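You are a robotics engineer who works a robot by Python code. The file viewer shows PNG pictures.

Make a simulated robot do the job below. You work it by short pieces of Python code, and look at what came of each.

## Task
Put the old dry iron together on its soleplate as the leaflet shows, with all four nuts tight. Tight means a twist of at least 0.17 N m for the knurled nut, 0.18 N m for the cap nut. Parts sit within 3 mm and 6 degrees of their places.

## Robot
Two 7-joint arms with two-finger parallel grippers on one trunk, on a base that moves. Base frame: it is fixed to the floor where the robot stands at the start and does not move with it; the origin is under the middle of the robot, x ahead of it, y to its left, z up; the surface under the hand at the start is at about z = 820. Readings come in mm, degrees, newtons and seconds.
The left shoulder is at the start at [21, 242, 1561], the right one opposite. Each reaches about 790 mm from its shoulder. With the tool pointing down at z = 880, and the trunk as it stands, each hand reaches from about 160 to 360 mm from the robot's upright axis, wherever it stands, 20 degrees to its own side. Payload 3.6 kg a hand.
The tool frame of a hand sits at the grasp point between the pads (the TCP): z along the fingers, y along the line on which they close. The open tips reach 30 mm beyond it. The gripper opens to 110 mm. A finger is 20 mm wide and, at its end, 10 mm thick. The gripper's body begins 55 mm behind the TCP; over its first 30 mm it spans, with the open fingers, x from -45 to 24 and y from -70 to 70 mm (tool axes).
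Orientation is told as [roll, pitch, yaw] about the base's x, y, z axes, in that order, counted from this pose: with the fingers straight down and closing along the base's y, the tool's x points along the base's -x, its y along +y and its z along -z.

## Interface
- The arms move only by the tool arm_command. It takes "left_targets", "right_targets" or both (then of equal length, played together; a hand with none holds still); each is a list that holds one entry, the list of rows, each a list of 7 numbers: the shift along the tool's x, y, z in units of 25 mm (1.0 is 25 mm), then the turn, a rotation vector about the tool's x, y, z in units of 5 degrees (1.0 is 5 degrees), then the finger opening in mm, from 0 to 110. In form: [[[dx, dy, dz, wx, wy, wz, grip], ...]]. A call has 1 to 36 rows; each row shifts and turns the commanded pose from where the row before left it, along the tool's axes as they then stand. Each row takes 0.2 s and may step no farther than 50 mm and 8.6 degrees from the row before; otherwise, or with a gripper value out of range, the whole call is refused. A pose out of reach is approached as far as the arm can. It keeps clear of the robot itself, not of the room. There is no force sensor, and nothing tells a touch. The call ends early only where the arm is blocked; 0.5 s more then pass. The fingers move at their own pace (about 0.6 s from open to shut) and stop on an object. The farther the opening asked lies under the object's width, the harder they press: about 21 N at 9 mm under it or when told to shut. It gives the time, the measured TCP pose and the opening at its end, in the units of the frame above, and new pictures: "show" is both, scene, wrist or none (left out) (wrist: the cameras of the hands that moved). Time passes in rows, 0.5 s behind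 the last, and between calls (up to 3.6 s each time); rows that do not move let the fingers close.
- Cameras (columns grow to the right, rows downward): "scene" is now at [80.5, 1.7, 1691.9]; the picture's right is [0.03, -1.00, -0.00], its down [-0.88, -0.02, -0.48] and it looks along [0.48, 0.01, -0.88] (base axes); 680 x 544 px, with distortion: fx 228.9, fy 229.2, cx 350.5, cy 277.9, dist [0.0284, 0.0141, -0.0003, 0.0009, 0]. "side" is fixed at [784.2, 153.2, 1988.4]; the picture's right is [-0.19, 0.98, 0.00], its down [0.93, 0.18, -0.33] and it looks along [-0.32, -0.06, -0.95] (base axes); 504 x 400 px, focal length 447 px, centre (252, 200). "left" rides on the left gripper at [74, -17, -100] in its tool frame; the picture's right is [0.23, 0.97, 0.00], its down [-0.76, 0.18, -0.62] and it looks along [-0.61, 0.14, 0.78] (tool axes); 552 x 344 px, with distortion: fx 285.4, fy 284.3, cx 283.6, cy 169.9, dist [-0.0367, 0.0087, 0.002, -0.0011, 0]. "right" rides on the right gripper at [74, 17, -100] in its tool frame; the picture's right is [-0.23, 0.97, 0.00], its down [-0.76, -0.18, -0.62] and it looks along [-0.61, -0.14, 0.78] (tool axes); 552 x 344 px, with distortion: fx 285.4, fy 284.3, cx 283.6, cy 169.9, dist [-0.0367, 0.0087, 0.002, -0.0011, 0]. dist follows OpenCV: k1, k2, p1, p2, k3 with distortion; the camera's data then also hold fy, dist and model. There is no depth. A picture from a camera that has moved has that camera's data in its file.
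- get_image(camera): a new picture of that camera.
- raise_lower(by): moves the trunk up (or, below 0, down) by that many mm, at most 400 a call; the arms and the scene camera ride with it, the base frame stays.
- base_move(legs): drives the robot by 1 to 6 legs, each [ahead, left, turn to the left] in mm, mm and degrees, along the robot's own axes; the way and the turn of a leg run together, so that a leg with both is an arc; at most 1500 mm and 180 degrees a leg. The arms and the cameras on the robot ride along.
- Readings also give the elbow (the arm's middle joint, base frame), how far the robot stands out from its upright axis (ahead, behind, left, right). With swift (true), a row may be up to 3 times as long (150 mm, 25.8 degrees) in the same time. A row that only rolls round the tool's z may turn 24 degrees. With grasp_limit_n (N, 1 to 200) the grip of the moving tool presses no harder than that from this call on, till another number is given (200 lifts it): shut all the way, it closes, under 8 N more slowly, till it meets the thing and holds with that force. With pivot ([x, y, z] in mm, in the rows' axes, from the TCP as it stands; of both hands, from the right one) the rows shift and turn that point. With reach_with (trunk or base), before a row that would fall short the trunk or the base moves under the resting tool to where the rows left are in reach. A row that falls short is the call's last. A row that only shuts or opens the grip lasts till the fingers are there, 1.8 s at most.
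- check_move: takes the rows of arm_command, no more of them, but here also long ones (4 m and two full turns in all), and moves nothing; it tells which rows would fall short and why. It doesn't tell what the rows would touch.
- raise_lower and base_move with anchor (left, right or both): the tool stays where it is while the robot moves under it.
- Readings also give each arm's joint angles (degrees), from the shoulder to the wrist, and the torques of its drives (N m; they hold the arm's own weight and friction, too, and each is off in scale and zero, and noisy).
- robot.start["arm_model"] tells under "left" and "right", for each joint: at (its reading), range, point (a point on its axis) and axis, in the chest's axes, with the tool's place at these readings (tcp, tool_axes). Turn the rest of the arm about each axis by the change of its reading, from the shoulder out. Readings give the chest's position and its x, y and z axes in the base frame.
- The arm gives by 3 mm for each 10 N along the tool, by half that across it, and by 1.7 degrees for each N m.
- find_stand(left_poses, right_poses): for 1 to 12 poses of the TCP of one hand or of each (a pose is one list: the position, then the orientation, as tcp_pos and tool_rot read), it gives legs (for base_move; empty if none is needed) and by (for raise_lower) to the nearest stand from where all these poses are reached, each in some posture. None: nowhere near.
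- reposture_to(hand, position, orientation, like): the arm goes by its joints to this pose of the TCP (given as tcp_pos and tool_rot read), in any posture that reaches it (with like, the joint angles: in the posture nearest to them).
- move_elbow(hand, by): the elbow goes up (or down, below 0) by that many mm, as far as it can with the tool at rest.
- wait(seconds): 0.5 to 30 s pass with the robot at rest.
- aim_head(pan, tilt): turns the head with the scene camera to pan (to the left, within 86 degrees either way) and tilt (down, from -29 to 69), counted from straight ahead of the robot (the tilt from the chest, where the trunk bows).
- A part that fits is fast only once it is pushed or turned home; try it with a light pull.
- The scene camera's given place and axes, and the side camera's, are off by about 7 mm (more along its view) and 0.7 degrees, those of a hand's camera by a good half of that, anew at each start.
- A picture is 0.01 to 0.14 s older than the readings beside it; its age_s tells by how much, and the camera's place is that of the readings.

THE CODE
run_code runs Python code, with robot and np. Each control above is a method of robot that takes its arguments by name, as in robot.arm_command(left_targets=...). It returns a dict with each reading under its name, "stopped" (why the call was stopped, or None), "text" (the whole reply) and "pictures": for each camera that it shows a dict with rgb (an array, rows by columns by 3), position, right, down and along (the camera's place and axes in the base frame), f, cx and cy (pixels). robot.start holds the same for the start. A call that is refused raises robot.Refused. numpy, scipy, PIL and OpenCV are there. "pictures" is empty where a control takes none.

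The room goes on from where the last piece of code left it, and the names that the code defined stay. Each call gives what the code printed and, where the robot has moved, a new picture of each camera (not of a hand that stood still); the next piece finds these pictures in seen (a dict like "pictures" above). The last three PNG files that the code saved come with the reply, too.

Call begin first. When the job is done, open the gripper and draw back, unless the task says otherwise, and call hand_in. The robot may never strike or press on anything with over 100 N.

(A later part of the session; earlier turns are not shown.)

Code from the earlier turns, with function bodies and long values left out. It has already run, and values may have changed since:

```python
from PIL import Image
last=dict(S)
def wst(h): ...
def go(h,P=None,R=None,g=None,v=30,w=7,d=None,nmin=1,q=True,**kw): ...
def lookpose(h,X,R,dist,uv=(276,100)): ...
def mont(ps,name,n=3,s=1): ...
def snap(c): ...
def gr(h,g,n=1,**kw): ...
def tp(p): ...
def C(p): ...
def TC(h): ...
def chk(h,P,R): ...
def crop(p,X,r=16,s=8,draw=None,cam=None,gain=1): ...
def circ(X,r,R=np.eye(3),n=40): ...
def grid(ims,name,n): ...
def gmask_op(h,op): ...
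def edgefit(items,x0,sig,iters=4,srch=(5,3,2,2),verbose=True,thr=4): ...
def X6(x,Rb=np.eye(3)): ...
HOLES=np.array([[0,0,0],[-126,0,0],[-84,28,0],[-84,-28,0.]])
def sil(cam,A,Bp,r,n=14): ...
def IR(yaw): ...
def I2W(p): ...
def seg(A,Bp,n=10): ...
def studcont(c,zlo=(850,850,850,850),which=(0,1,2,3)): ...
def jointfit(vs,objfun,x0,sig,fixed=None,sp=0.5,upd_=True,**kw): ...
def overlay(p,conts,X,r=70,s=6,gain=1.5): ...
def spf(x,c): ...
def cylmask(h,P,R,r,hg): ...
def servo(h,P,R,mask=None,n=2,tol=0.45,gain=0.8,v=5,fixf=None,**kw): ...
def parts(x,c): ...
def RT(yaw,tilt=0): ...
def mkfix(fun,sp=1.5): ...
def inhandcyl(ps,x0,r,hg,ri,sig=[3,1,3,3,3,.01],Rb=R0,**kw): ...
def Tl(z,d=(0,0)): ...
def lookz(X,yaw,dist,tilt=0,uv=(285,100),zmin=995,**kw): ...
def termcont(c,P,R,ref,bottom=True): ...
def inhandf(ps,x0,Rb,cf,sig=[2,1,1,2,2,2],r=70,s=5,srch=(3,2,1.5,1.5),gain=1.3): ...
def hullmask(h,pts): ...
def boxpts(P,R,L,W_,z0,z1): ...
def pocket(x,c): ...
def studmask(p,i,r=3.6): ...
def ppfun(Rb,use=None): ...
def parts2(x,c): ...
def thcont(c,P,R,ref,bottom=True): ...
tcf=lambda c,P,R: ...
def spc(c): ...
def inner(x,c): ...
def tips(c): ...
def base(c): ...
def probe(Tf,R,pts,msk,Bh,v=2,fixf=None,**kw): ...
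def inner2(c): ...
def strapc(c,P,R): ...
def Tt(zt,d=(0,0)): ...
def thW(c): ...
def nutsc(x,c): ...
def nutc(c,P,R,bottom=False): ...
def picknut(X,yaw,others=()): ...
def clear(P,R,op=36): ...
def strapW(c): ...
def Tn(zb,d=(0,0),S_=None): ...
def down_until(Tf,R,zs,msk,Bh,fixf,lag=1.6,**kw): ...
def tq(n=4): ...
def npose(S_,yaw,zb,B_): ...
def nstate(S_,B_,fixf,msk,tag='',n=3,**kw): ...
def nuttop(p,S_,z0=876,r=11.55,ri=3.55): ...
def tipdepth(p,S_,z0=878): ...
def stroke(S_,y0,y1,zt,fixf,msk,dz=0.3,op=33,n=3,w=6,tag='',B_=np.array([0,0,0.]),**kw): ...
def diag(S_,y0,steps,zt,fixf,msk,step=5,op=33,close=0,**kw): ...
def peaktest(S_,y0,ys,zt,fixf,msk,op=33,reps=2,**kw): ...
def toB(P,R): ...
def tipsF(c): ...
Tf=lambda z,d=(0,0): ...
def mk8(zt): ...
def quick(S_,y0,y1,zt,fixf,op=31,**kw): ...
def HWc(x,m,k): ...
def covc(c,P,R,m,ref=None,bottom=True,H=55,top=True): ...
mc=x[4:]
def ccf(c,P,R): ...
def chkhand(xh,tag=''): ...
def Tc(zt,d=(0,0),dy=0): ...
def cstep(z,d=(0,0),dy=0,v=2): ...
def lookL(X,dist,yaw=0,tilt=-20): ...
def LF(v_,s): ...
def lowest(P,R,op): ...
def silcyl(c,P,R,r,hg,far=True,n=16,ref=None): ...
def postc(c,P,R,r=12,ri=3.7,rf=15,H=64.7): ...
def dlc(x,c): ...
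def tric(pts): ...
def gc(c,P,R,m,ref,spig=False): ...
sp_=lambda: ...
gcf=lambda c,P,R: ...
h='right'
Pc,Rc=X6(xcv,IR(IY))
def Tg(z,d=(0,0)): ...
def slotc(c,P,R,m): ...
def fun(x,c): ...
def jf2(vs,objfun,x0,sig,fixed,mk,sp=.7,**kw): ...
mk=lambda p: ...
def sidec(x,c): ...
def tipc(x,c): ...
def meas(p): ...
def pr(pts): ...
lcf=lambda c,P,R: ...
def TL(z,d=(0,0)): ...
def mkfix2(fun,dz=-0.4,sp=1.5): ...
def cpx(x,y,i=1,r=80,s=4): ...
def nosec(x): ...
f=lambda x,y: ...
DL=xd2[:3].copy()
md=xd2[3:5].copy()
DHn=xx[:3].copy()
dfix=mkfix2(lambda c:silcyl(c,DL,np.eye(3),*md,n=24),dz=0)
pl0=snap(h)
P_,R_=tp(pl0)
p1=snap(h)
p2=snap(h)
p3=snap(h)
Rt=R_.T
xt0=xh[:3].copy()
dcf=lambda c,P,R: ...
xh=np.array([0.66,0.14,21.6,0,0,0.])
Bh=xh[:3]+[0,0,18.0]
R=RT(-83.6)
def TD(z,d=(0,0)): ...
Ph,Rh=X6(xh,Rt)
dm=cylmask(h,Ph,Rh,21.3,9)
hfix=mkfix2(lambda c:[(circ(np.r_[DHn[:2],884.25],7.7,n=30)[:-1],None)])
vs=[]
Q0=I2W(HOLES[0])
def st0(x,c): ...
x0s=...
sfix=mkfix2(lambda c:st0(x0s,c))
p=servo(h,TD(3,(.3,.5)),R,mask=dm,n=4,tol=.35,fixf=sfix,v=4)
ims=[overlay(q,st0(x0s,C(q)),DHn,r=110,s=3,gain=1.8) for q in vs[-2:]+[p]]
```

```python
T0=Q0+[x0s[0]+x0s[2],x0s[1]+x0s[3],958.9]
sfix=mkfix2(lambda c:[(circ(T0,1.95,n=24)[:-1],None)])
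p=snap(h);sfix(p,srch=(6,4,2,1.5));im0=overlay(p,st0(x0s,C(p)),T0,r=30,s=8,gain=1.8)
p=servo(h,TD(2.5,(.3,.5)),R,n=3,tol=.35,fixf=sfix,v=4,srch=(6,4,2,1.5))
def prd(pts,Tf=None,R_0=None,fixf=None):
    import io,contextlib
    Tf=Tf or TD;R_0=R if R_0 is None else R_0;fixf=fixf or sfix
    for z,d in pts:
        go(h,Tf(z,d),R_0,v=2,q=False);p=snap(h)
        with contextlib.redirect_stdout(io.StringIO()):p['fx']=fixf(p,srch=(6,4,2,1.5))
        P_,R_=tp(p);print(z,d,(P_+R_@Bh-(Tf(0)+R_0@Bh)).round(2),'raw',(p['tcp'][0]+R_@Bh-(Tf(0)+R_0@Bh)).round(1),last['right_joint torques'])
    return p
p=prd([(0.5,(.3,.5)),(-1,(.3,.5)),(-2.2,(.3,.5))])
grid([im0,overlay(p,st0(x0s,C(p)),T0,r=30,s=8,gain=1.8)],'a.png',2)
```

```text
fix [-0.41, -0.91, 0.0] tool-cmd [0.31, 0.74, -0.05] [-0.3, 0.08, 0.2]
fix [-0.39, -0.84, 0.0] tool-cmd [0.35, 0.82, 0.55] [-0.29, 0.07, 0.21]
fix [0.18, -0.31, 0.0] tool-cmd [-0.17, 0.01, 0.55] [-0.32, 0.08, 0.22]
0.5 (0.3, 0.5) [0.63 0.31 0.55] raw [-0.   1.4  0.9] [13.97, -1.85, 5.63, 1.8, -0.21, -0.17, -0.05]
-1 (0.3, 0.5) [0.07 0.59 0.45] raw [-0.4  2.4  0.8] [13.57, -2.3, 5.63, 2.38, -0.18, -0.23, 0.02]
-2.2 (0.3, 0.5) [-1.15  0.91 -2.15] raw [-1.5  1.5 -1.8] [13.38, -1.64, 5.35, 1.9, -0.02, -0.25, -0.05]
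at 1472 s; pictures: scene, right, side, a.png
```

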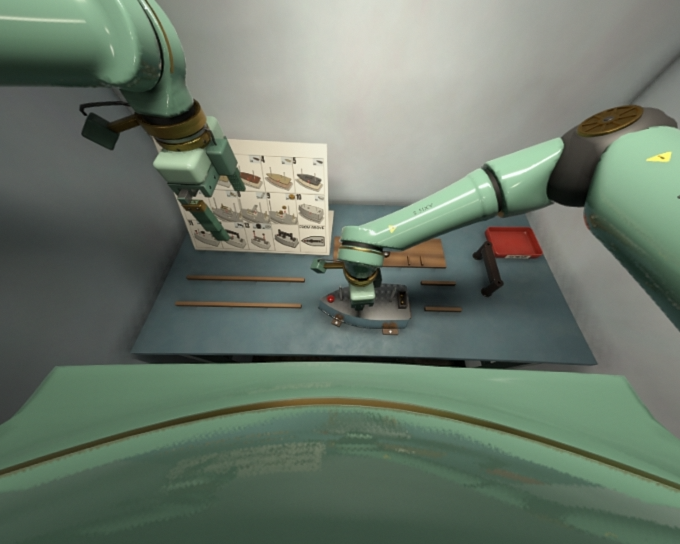

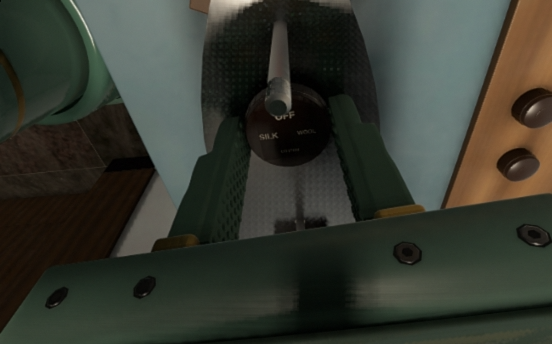

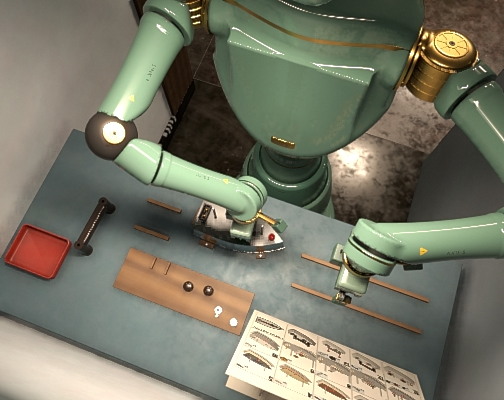

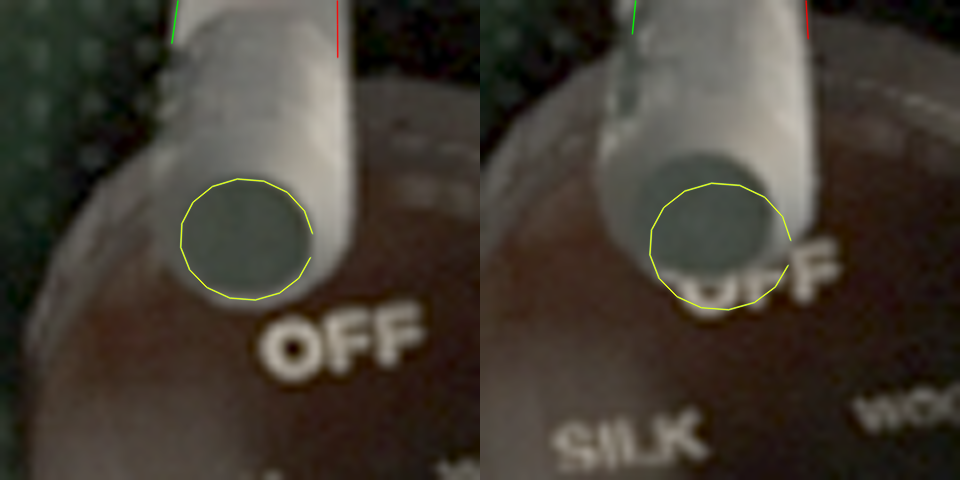

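```python
p=prd([(-3.7,(0,.7)),(-5.2,(0,.8)),(-6.5,(0,.8))])
grid([overlay(p,st0(x0s,C(p)),T0,r=30,s=8,gain=1.8)],'a.png',1)
```

```text
-3.7 (0, 0.7) [-0.46  0.08 -2.25] raw [-1.2  1.7 -1.8] [10.98, -2.02, 4.53, 0.41, -0.26, -0.41, -0.14]
-5.2 (0, 0.8) [-1.12  1.56 -2.35] raw [-1.2  1.7 -1.9] [10.54, -3.29, 3.25, 1.5, -0.1, -0.37, -0.11]
-6.5 (0, 0.8) [-0.35  0.61 -7.65] raw [-0.9  1.2 -7.2] [12.81, -1.61, 5.79, 1.21, -0.16, -0.15, 0.01]
at 1474 s; pictures: scene, right, side, a.png
```

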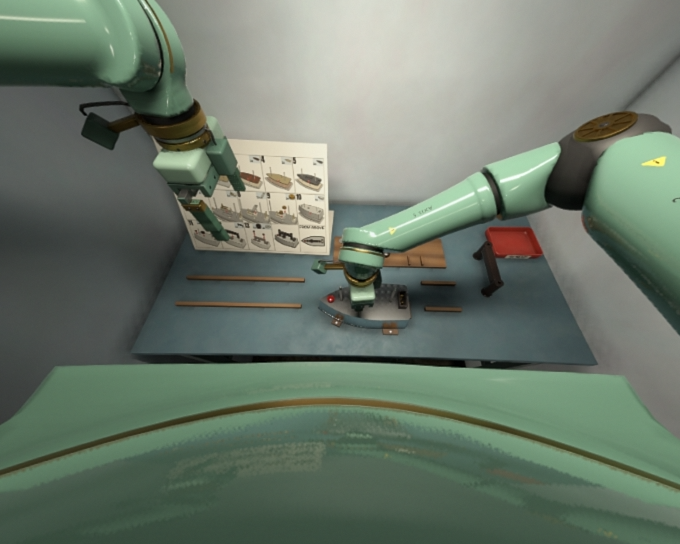

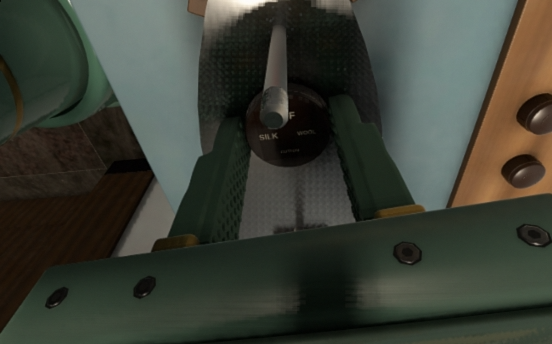

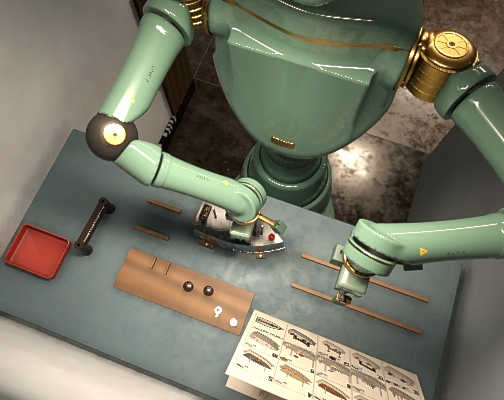

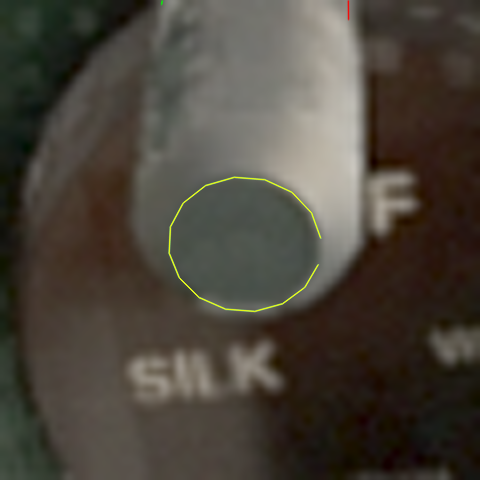

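```python
x,im0=inhandf([p],xh,Rt,dcf,sig=[1,1,1,1,2,.01],r=60,s=6,gain=2)
p=prd([(-8,(-.2,.7)),(-9.5,(-.2,.7)),(-11,(-.2,.7))])
x,im=inhandf([p],xh,Rt,dcf,sig=[1,1,1,1,2,.01],r=60,s=6,gain=2);grid([im0,im],'a.png',2)
```

```text
edgefit [0.52, 0.15, 21.6, 0.04, -0.36, 0.0] n 35 med 0.19 sd [0.18, 0.16, 0.5, 0.8, 1.1, 0.01]
-8 (-0.2, 0.7) [-0.42  0.76 -7.95] raw [-1.1  1.4 -7.5] [12.76, -2.09, 5.06, 2.23, 0.02, -0.26, 0.01]
-9.5 (-0.2, 0.7) [-0.39  0.81 -7.95] raw [-1.   1.4 -7.5] [11.45, -2.68, 4.7, 1.5, -0.18, -0.29, -0.05]
-11 (-0.2, 0.7) [-0.35  0.7  -8.05] raw [-1.1  1.4 -7.6] [9.93, -1.44, 2.76, 2.06, 0.19, -0.1, -0.1]
edgefit [0.59, 0.12, 21.47, 0.1, -0.77, 0.0] n 35 med 0.14 sd [0.18, 0.15, 0.46, 0.8, 1.11, 0.01]
at 1475 s; pictures: scene, side, a.png
```

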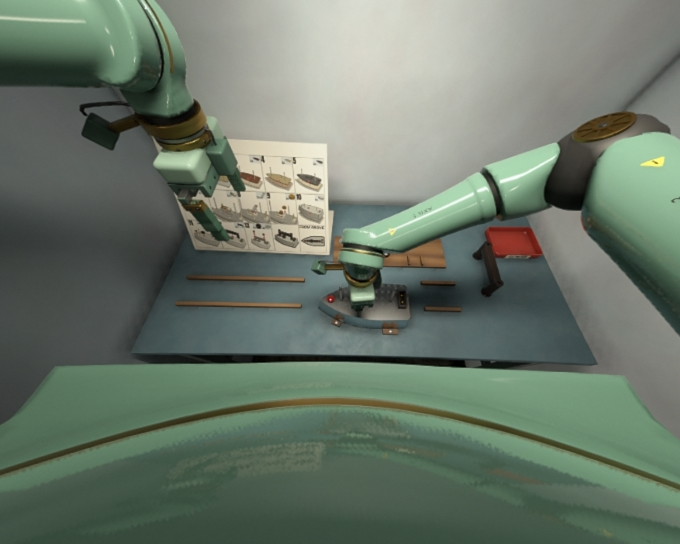

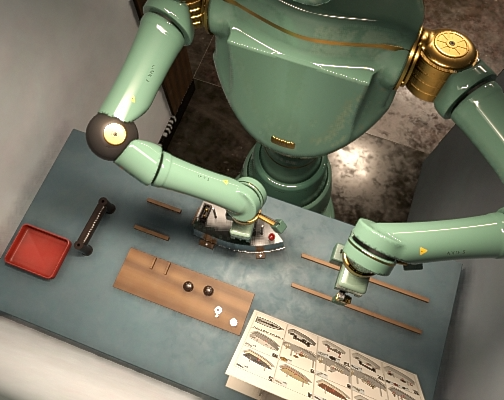

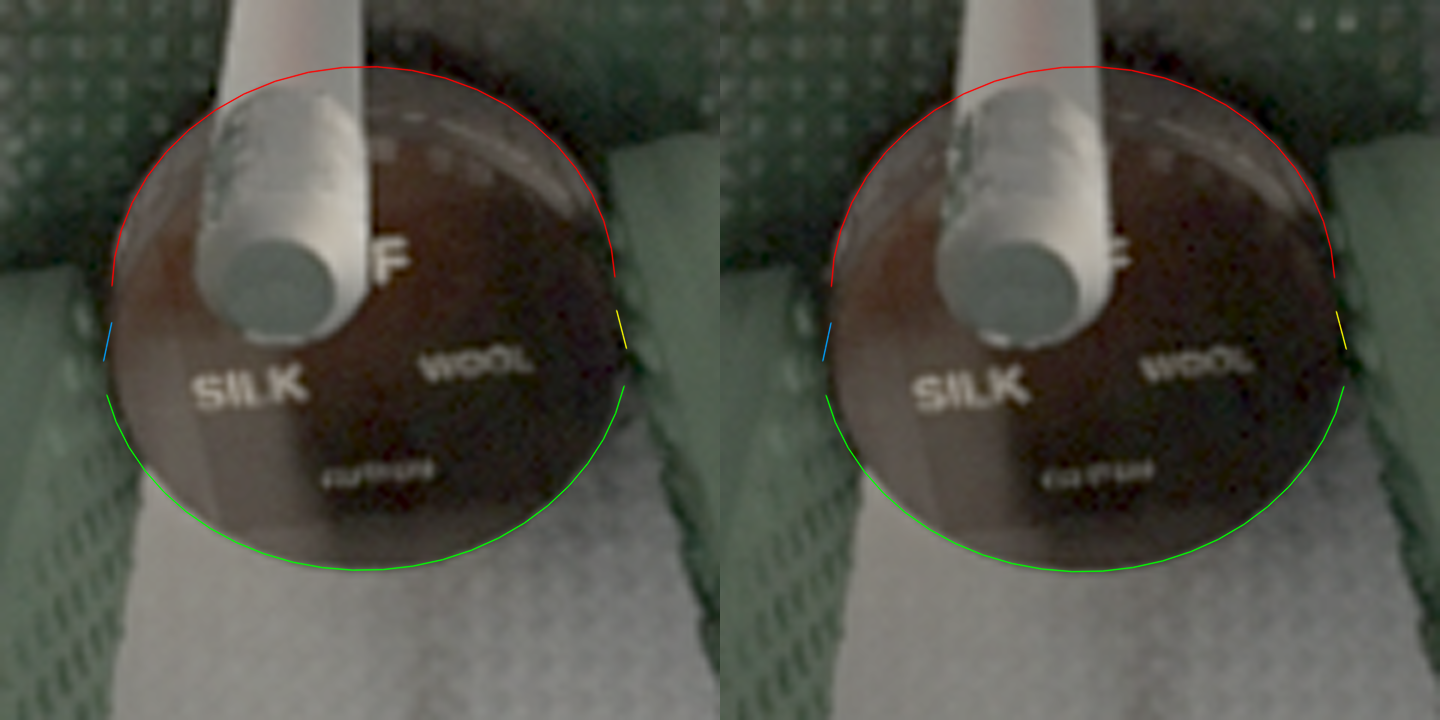

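```python
go(h,TD(-8.2,(-.3,.7)),R,v=2,q=False);gr(h,54);go(h,TD(20),R,v=8,q=False);go(h,TD(115),R,g=70,v=25)
D1=np.r_[DHn[:2],894.3];vg=[]
for yaw,tl,dist in((-60,0,235),(-165,-20,250)):
    vg.append(lookz(D1,yaw,dist,tilt=tl,zmin=990))
xq=jointfit(vg,lambda x,c:silcyl(c,*X6(x),*md,ref=(D1,np.eye(3)),n=24),np.r_[D1,0,0,0],[1.5,1.5,1.5,2,2,.01],sp=.5);print(xq[:3]-D1)
ims=[crop(q,D1,60,6,gain=1.6) for q in vg];grid(ims,'a.png',2)
go(h,[540,-40,1060],RT(-120),g=70)
HA=np.array([650.9,-230.4,884.7]);HB=np.array([525.1,-223.9,884.4]);HM=(HA+HB)/2;vh=[]
for yaw,tl,dist,X in((-90,0,240,HM),(-90,-20,260,HM-[0,0,20]),(-160,10,250,HM),(-30,10,250,HM)):
    R=RT(yaw,tl);P=lookpose(h,X,R,dist,(285,85));print(P,chk(h,P,R)['text'][:100])
    vh.append(lookz(X,yaw,dist,tilt=tl,uv=(285,85),zmin=945));wst(h)
mont(vh,'b.png',2,1.7)
```

```text
opening 54.0
right [ 463.93  151.79 1039.2 ] [  0.3   0.3 -83.7] op 70.0 err [-1.44  0.22  0.35] [ 0.33 -0.26 -0.1 ] elb [ 478.65 -115.86 1336.6 ] q [ 102   15 -113  116 -115   80  -19]
jointfit [465.17, 152.73, 895.48, 0.2, 0.58, 0.0] views [0.3, -0.7, 0.1, -1.1, 0.3, -0.3]
[-0.26  0.5   1.18]
right [ 537.75  -40.36 1060.1 ] [   0.3    0.3 -119.9] op 70.0 err [-2.25 -0.36  0.1 ] [ 0.11 -0.41  0.1 ] elb [ 399.7  -272.31 1349.9 ] q [ 108   47 -118  116 -113   82  -18]
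[ 590.22 -214.04 1007.36] every row is in reach
right [ 589.18 -214.11 1009.4 ] [  0.    0.1 -90. ] op 70.0 err [-1.04 -0.07  2.04] [0.1 0.  0. ] elb [ 348.59 -319.29 1319.9 ] q [ 104   60 -123   93 -108   77  -81]
[ 591.82 -159.66  990.43] every row is in reach
right [ 590.51 -159.82  992.2 ] [  0.5 -20.  -90.2] op 70.0 err [-1.31 -0.16  1.77] [-0.   -0.47 -0.03] elb [ 411.03 -264.62 1322.7 ] q [ 100   44 -126   97 -128   88  -60]
[ 582.97 -232.19 1017.54] every row is in reach
right [ 582.36 -231.61 1016.9 ] [   0.    10.3 -160. ] op 70.0 err [-0.61  0.58 -0.64] [ 0.1  -0.28  0.  ] elb [ 294.2  -350.28 1294.6 ] q [  91   71 -106  100 -116   73  -10]
[ 595.1  -227.76 1017.54] every row is in reach
right [ 593.93 -226.72 1018.1 ] [  0.2   9.9 -29.7] op 70.0 err [-1.16  1.05  0.56] [ 0.12 -0.18  0.27] elb [ 359.71 -312.85 1308.6 ] q [  97   58 -115   80 -102   89 -158]
at 1495 s; pictures: scene, right, side, a.png, b.png
```

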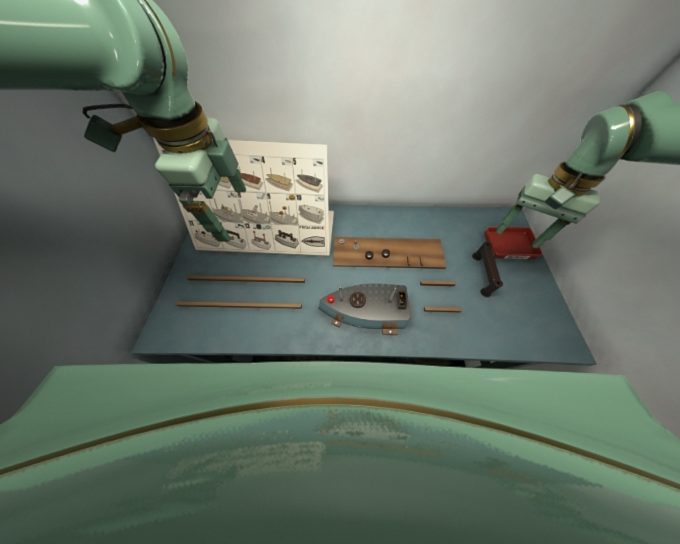

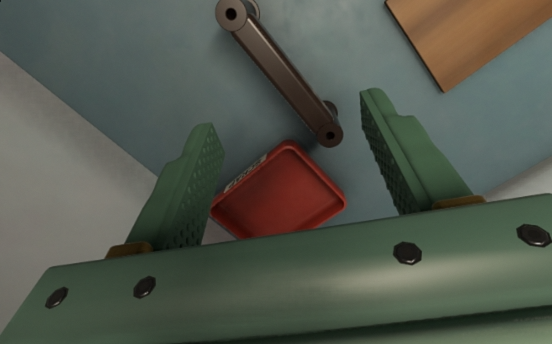

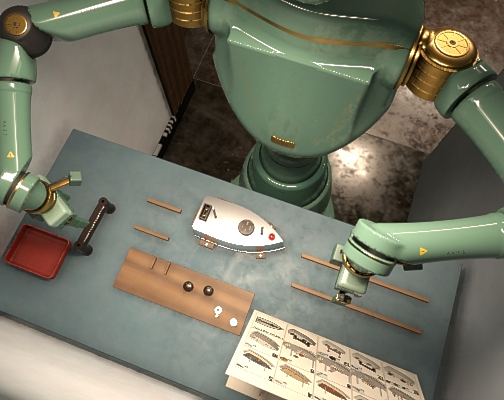

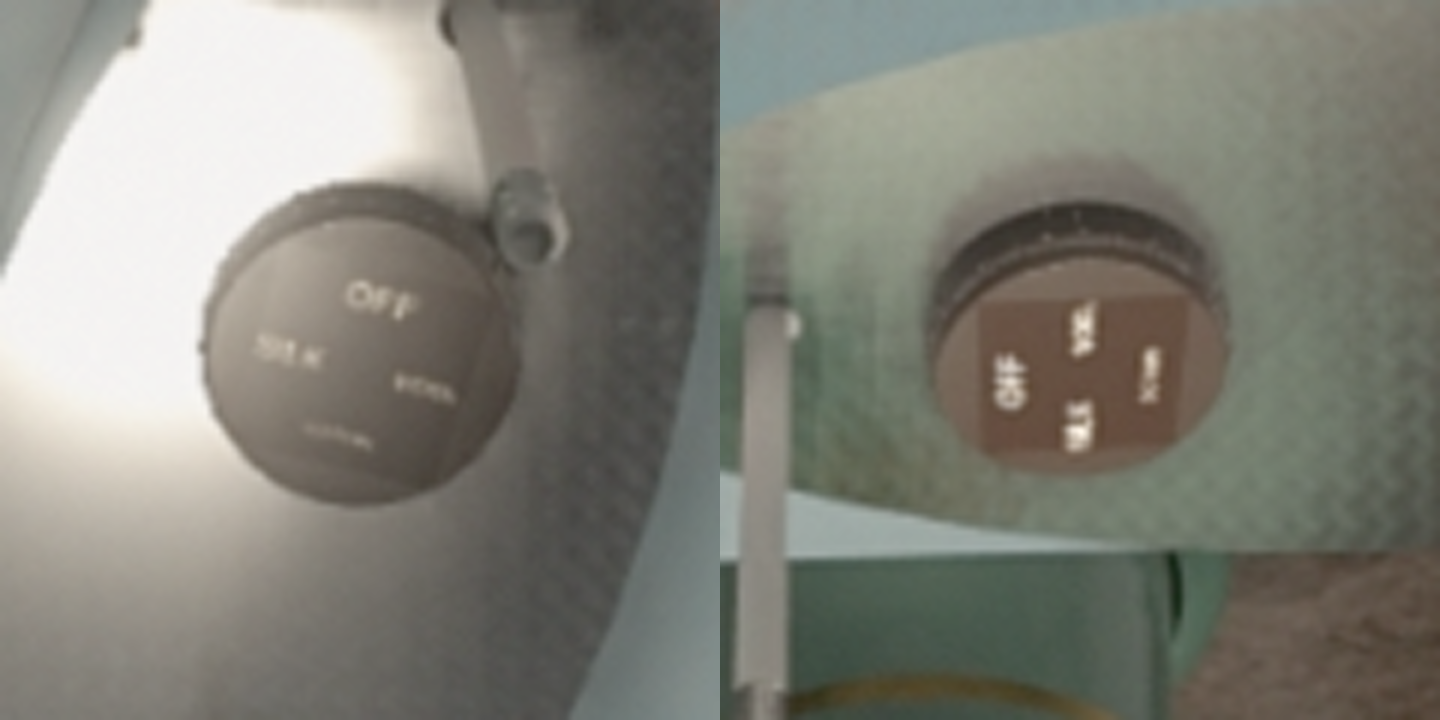

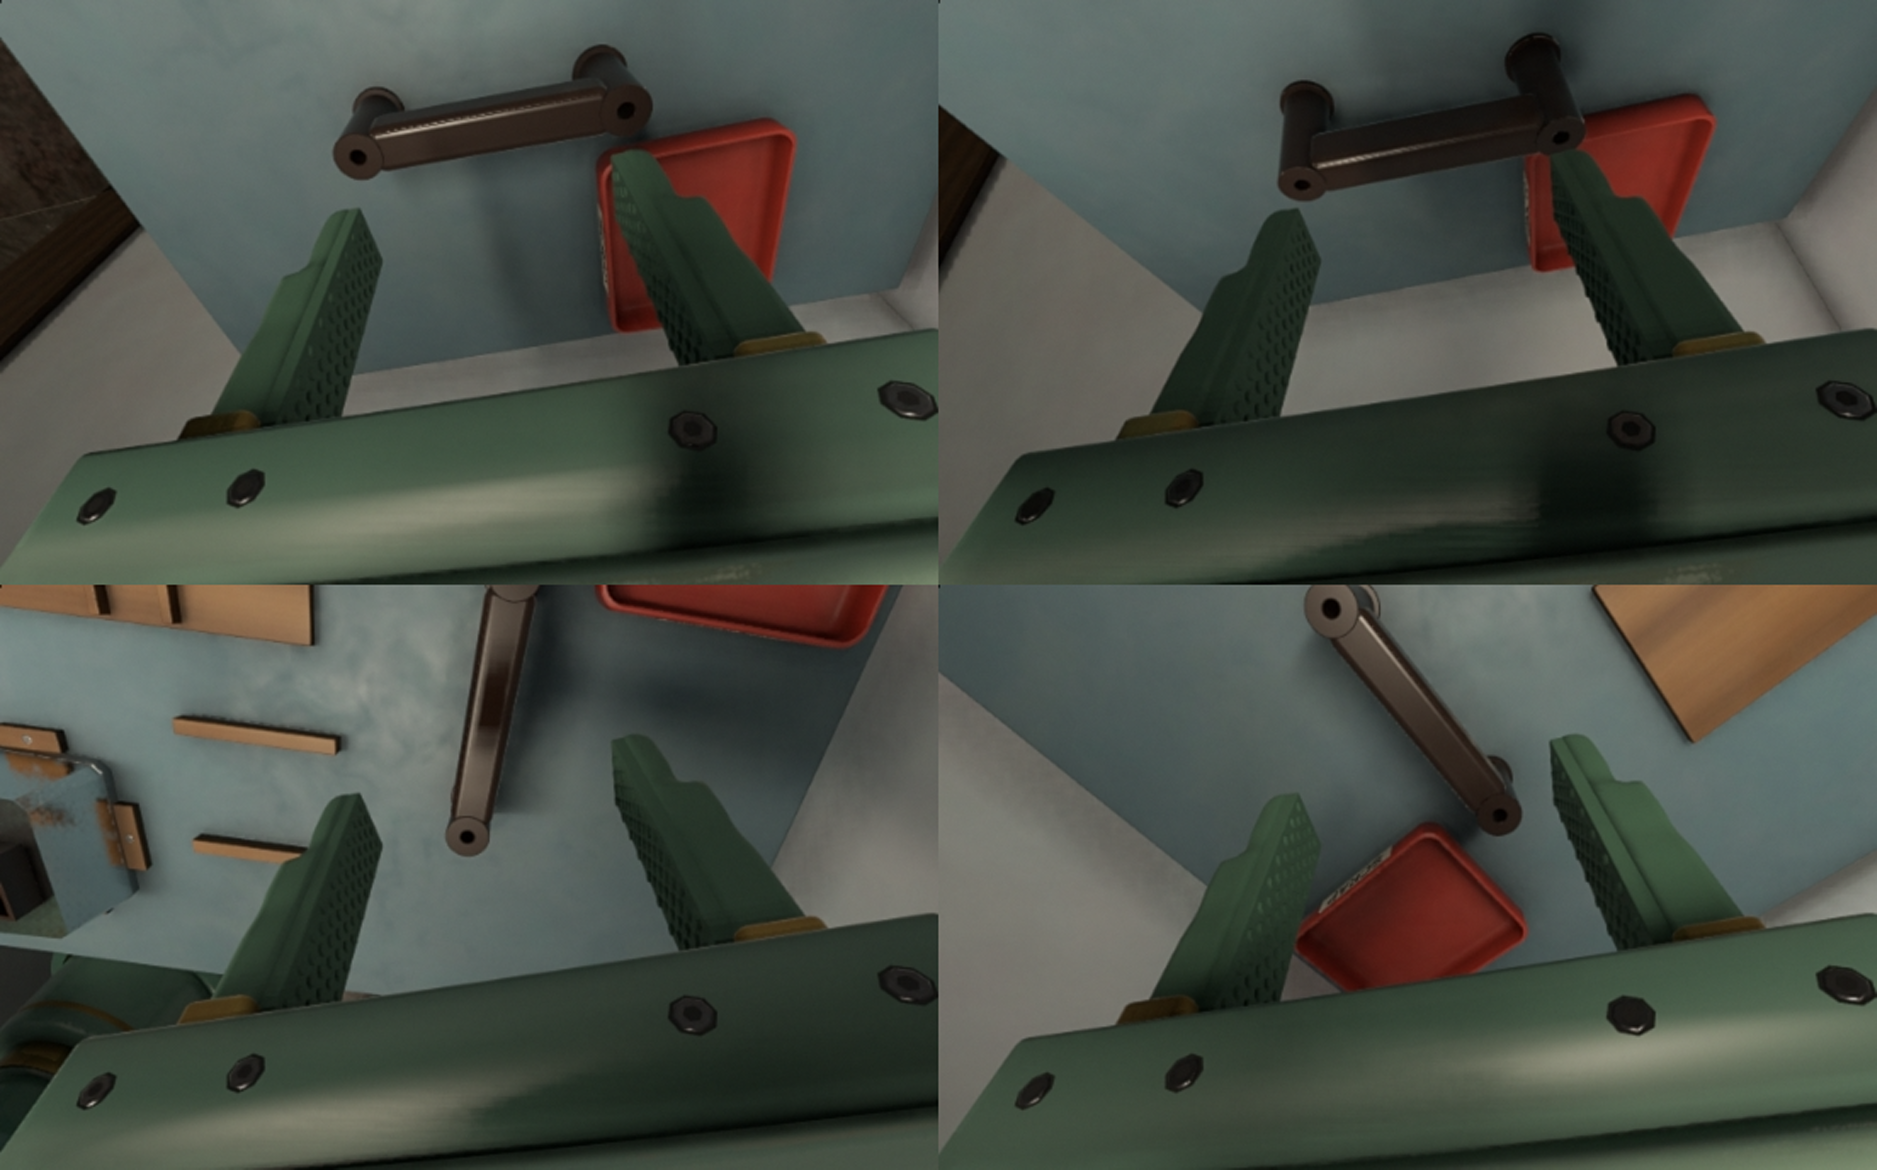

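```python
mh=np.array([63.,11.7,4.0,11.0,5.])
def hdc(c,P,R,m,which=(1,-1)):
    o=[]
    for s in which:
        Q=P+R@[s*m[0],0,0];a=np.linspace(-1.9,1.9,24)
        o+=[(circ(Q,m[2],R,18)[:-1],None),(Q+np.c_[s*m[1]*np.cos(a),m[1]*np.sin(a),0*a]@R.T,None)]
    return o
xhd=jointfit(vh,lambda x,c:hdc(c,*X6(x,IR(-3)),np.r_[x[6:9],0,0]),np.r_[HM,0,0,0,mh[:3]],[1.5,1.5,1,.01,.3,1,.5,.3,.3],sp=.7)
PH,RH=X6(xhd,IR(-3));mh[:3]=xhd[6:9]
def barl(c,P,R,w,z):return [(seg(P+R@[-48,s*w,z],P+R@[48,s*w,z],20),None) for s in(1,-1)]
ims=[overlay(q,hdc(C(q),PH,RH,mh)+barl(None,PH,RH,11,-3)+[(circ(PH+RH@[s*63,0,-60.4],15,RH),None) for s in(1,-1)],PH-[0,0,15],r=110,s=4,gain=2) for q in vh];grid(ims,'a.png',2)
```

```text
jointfit [587.82, -227.01, 884.12, -0.0, -0.17, 0.36, 63.09, 11.93, 3.9] views [-0.3, 0.5, -0.4, 0.5, -0.6, 0.3, -0.9, -0.4, 0.0, 0.5, 0.4, 0.2]
at 1495 s; pictures: a.png
```

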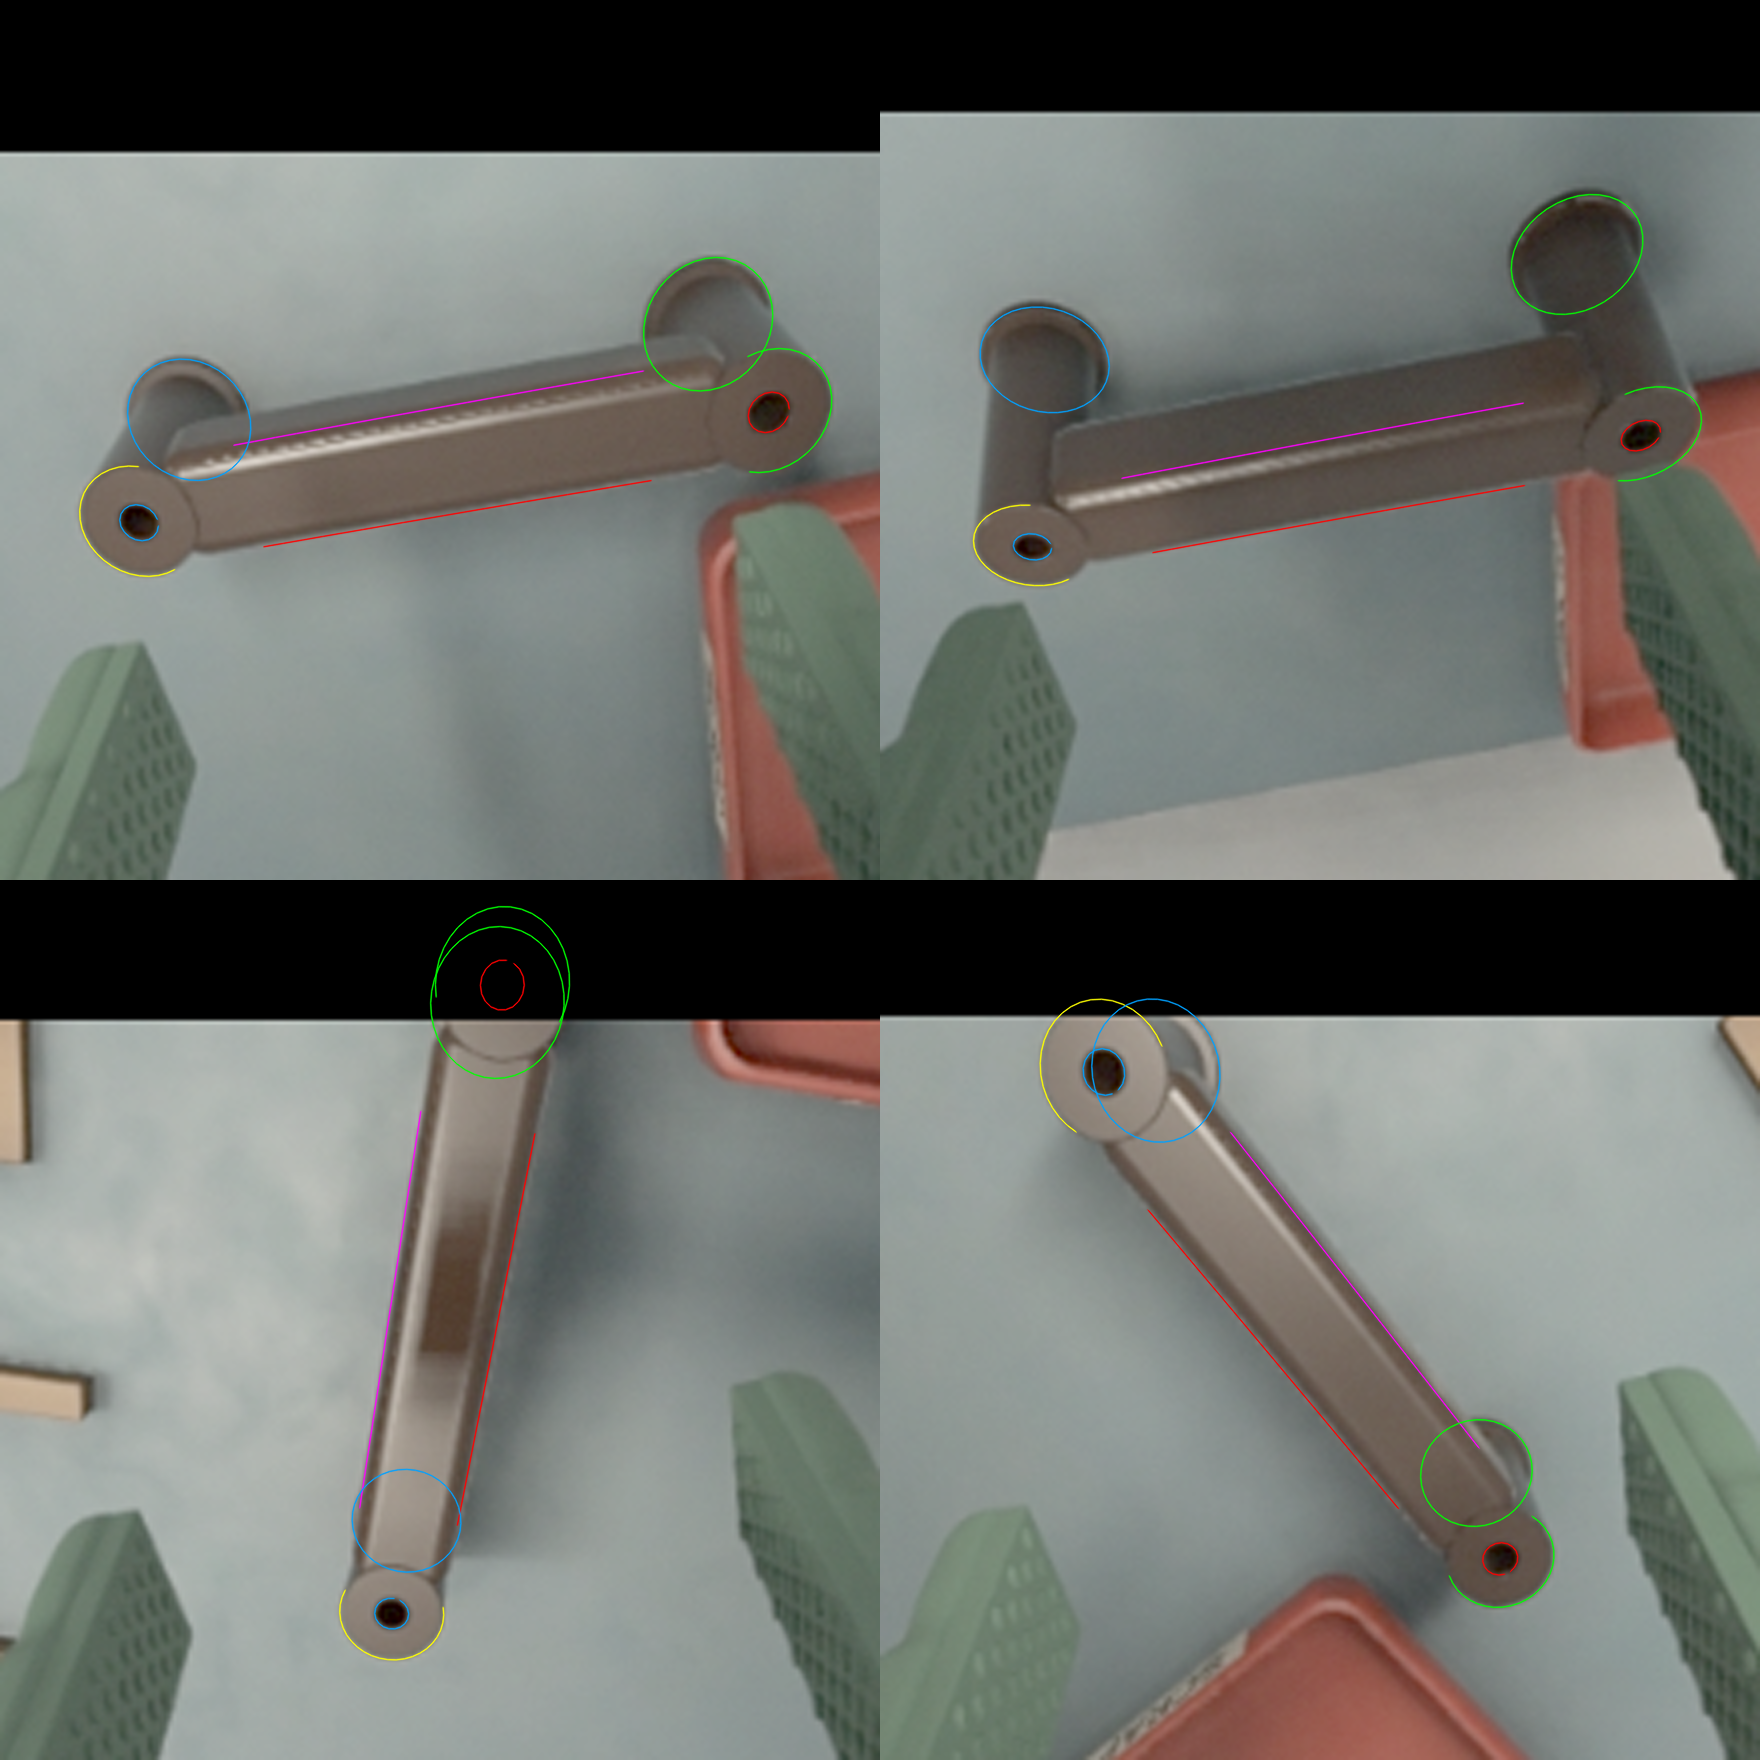

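```python
hy=-3+xhd[5];R=RT(hy-180);PG=PH+RH@[13,0,3]
bw=edgefit([(q['rgb'],C(q),gmask_op(h,70),lambda x:barl(None,PH,RH,x[0],-4)) for q in vh[2:3]],[10.5],[1],srch=(3,2,1.5,1.5))
hdfix=mkfix2(lambda c:hdc(c,PH,RH,mh)+barl(c,PH,RH,bw[0],-4),dz=0)
go(h,[600,-200,1020],RT(-110),q=False)
print(chk(h,PG+[0,0,70],R)['text'],chk(h,PG,R)['text'])
go(h,PG+[0,0,70],R,g=44,v=20)
p=servo(h,PG+[0,0,38],R,n=2,fixf=hdfix,v=12)
p=servo(h,PG,R,n=3,fixf=hdfix,v=8)
P_,R_=tp(p);print('handle in tool',R_.T@(PH-P_));pl0=p
im=overlay(p,p['fx'],PH+RH@[20,0,0],r=130,s=4,gain=2);Image.fromarray(im).save('a.png');wst(h)
```

```text
edgefit [10.96] n 40 med 0.11 sd [0.07]
every row is in reach every row is in reach
right [ 600.36 -227.01  956.7 ] [ -0.2   0.3 177.5] op 43.5 err [-0.44  0.61 -0.46] [ 0.19 -0.31  0.14] elb [ 349.41 -319.36 1263.4 ] q [  83   60 -104   85 -116   78    7]
fix [-0.82, 0.64, 0.0] tool-cmd [-1.83, 0.59, 0.74] [0.18, -0.27, 0.27]
fix [-0.26, 1.9, 0.0] tool-cmd [0.64, 0.62, -0.86] [0.18, 0.23, 0.19]
fix [-0.32, 1.56, 0.0] tool-cmd [0.07, 0.77, 0.64] [-0.33, -0.14, 0.15]
fix [-0.78, 0.21, 0.0] tool-cmd [0.35, -0.84, -0.26] [0.2, -0.18, -0.37]
fix [-0.89, 0.87, 0.0] tool-cmd [-0.09, 0.73, -0.36] [0.14, -0.16, -0.21]
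handle in tool [-12.87   0.77   2.65]
right [ 602.51 -227.78  886.8 ] [ -0.2   0.2 177.1] op 43.5 err [ 1.78 -0.74 -0.07] [ 0.12 -0.13 -0.15] elb [ 365.87 -303.25 1232.5 ] q [  74   54 -104   75 -113   68    8]
at 1505 s; pictures: scene, right, side, a.png
```

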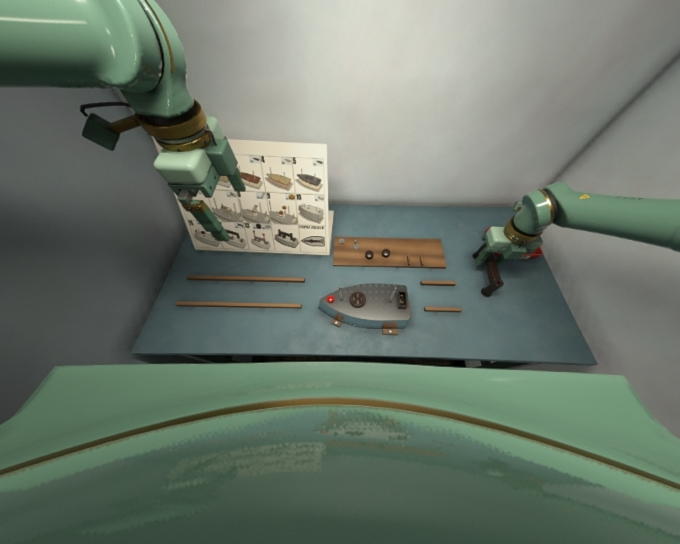

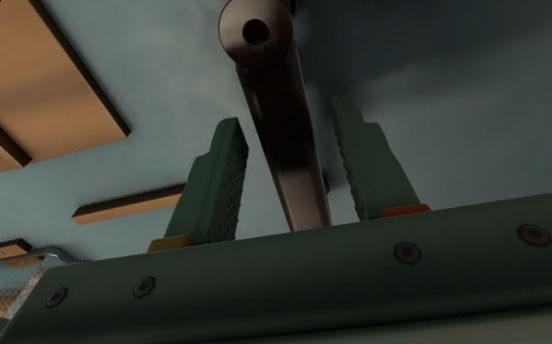

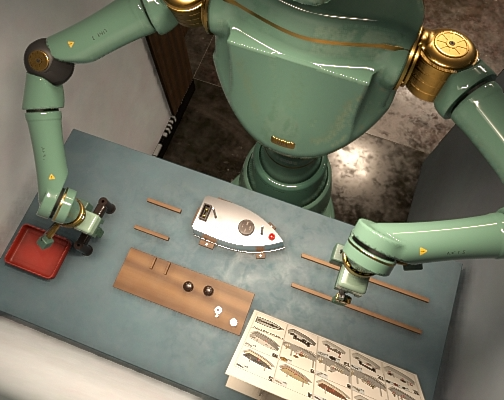

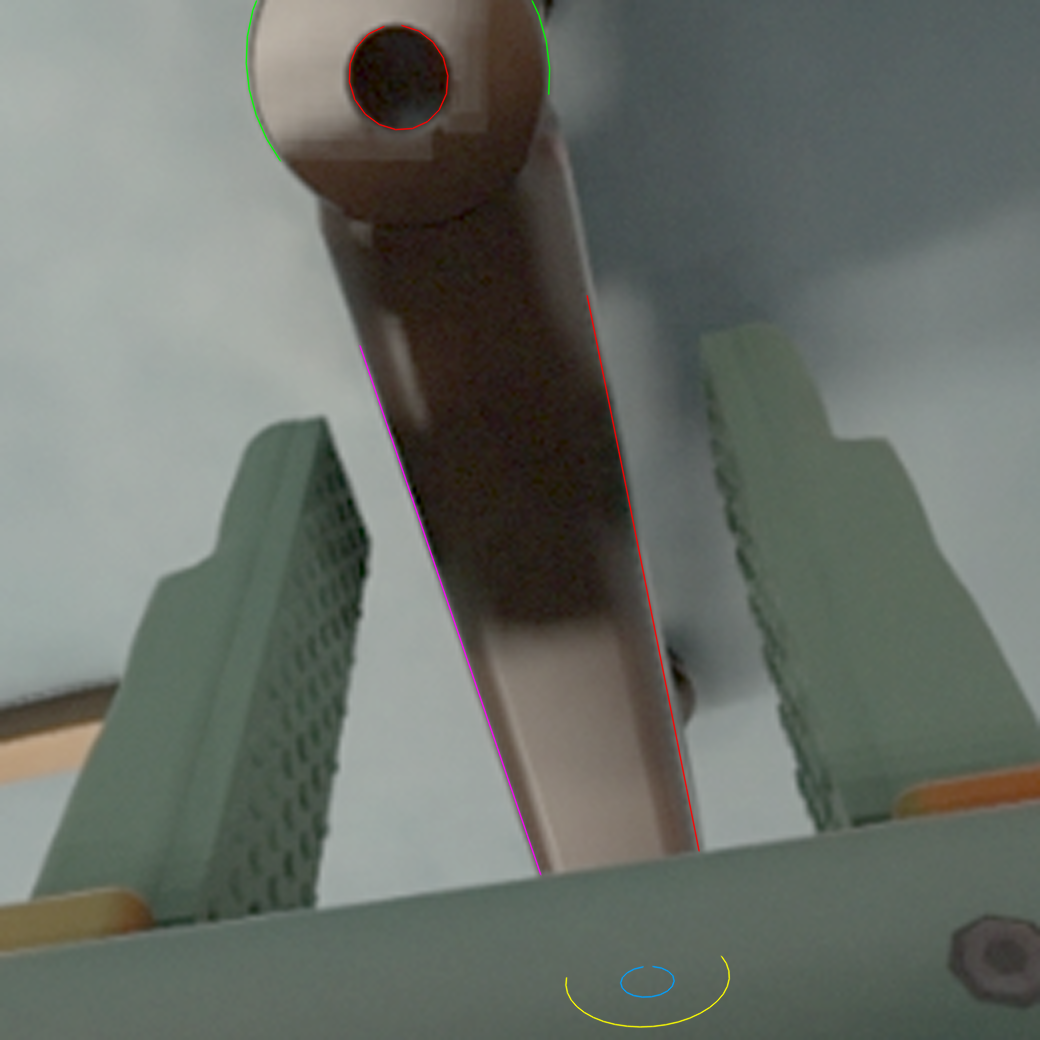

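```python
gr(h,0,grasp_limit_n=8);gr(h,0,n=2,grasp_limit_n=200)
p1=snap(h)
go(h,d=(0,0,10),v=4);p2=snap(h)
Rt=R_.T@RH;xh=np.r_[R_.T@(PH-P_),0,0,0];xt0=xh[:3].copy()
def hcf(c,P,R):
    Q=P+R@[mh[0],0,0]
    return [(circ(Q,mh[2],R,24)[:-1],None),(circ(Q,11.75,R,40)[:-1],None)]+[(seg(P+R@[-25,s*bw[0],-4],P+R@[48,s*bw[0],-4],24),None) for s in(1,-1)]
ims=[]
for q in(pl0,p1,p2):
    x,im=inhandf([q],xh,Rt,hcf,sig=[1,1,1,.5,1.5,1],r=150,s=2,gain=1.8);ims.append(im)
grid(ims,'a.png',3)
```

```text
opening 22.7
opening 22.6
right [ 602.76 -228.75  897.5 ] [ -0.3   0.1 177.5] op 22.8 err [ 2.03 -1.72  0.63] [ 0.22 -0.03  0.25] elb [ 366.04 -301.2  1234.2 ] q [  75   54 -104   76 -113   70    7]
edgefit [-12.68, 1.29, -0.13, 0.06, -1.82, -0.33] n 96 med 0.26 sd [0.08, 0.18, 0.76, 0.48, 0.91, 0.2]
edgefit [-12.15, 0.32, 1.65, 0.05, 0.33, 0.4] n 62 med 0.23 sd [0.09, 0.22, 0.88, 0.48, 0.95, 0.23]
edgefit [-12.15, 0.52, 0.76, 0.05, -0.28, 0.24] n 60 med 0.23 sd [0.08, 0.24, 0.95, 0.48, 0.98, 0.24]
at 1508 s; pictures: scene, right, side, a.png
```

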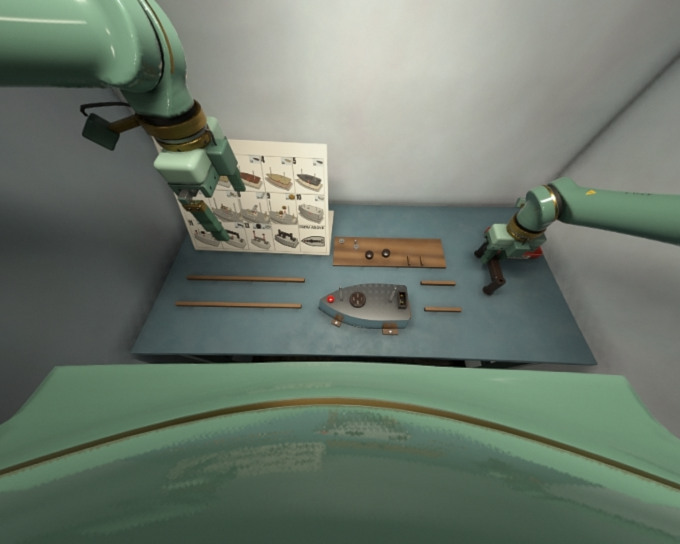

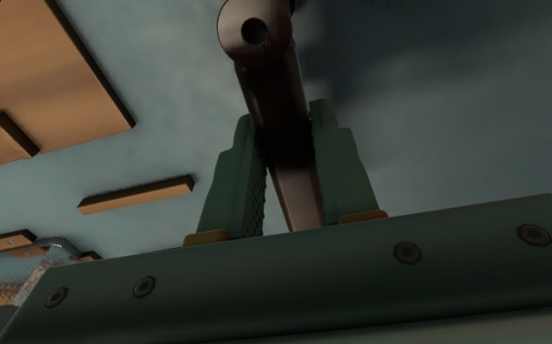

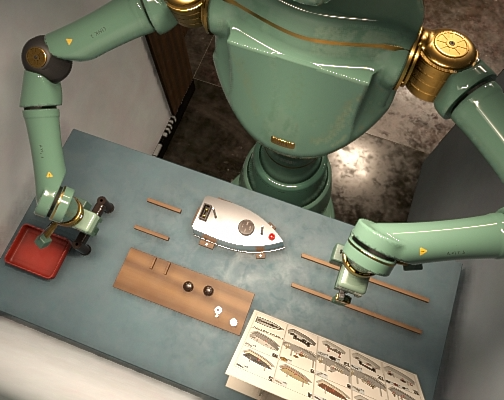

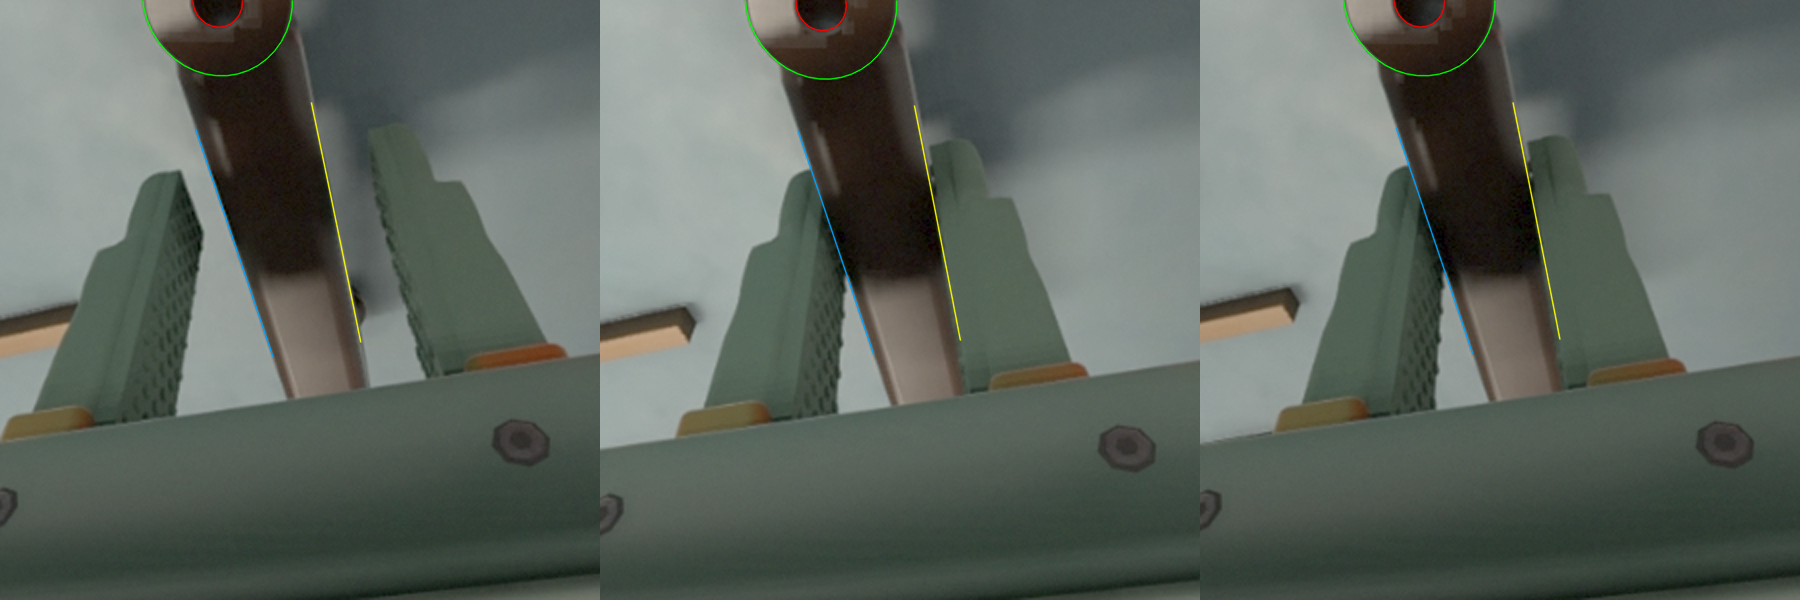

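```python
go(h,d=(0,0,100),v=12,q=False);go(h,[580,-90,1040],RT(-150),v=20,w=5);p3=snap(h)
xh,im=inhandf([p2,p3],[-12.4,0.2,2.4,0,0,0],Rt,hcf,sig=[1,1,.1,.2,.1,.6],r=150,s=2,gain=1.8)
Ph,Rh=X6(xh,Rt);A=Ph+Rh@[63.09,0,0]
ims=[crop(q,A,20,12,draw=[circ(A,3.9,Rh),circ(A-Rh[:,2]*63.8,3.9,Rh)],cam=TC(h),gain=2.6) for q in(pl0,p1,p2,p3)];grid(ims,'a.png',4)
```

```text
right [ 581.27  -90.1  1040.5 ] [   0.1   -0.2 -149.9] op 22.8 err [ 1.27 -0.1   0.5 ] [-0.19  0.12  0.1 ] elb [ 385.91 -291.84 1306.  ] q [  95   52 -106  104 -119   90   -4]
edgefit [-12.47, 0.2, 2.37, 0.08, 0.0, 0.57] n 119 med 0.35 sd [0.06, 0.07, 0.1, 0.23, 0.1, 0.06]
at 1512 s; pictures: scene, right, side, a.png
```

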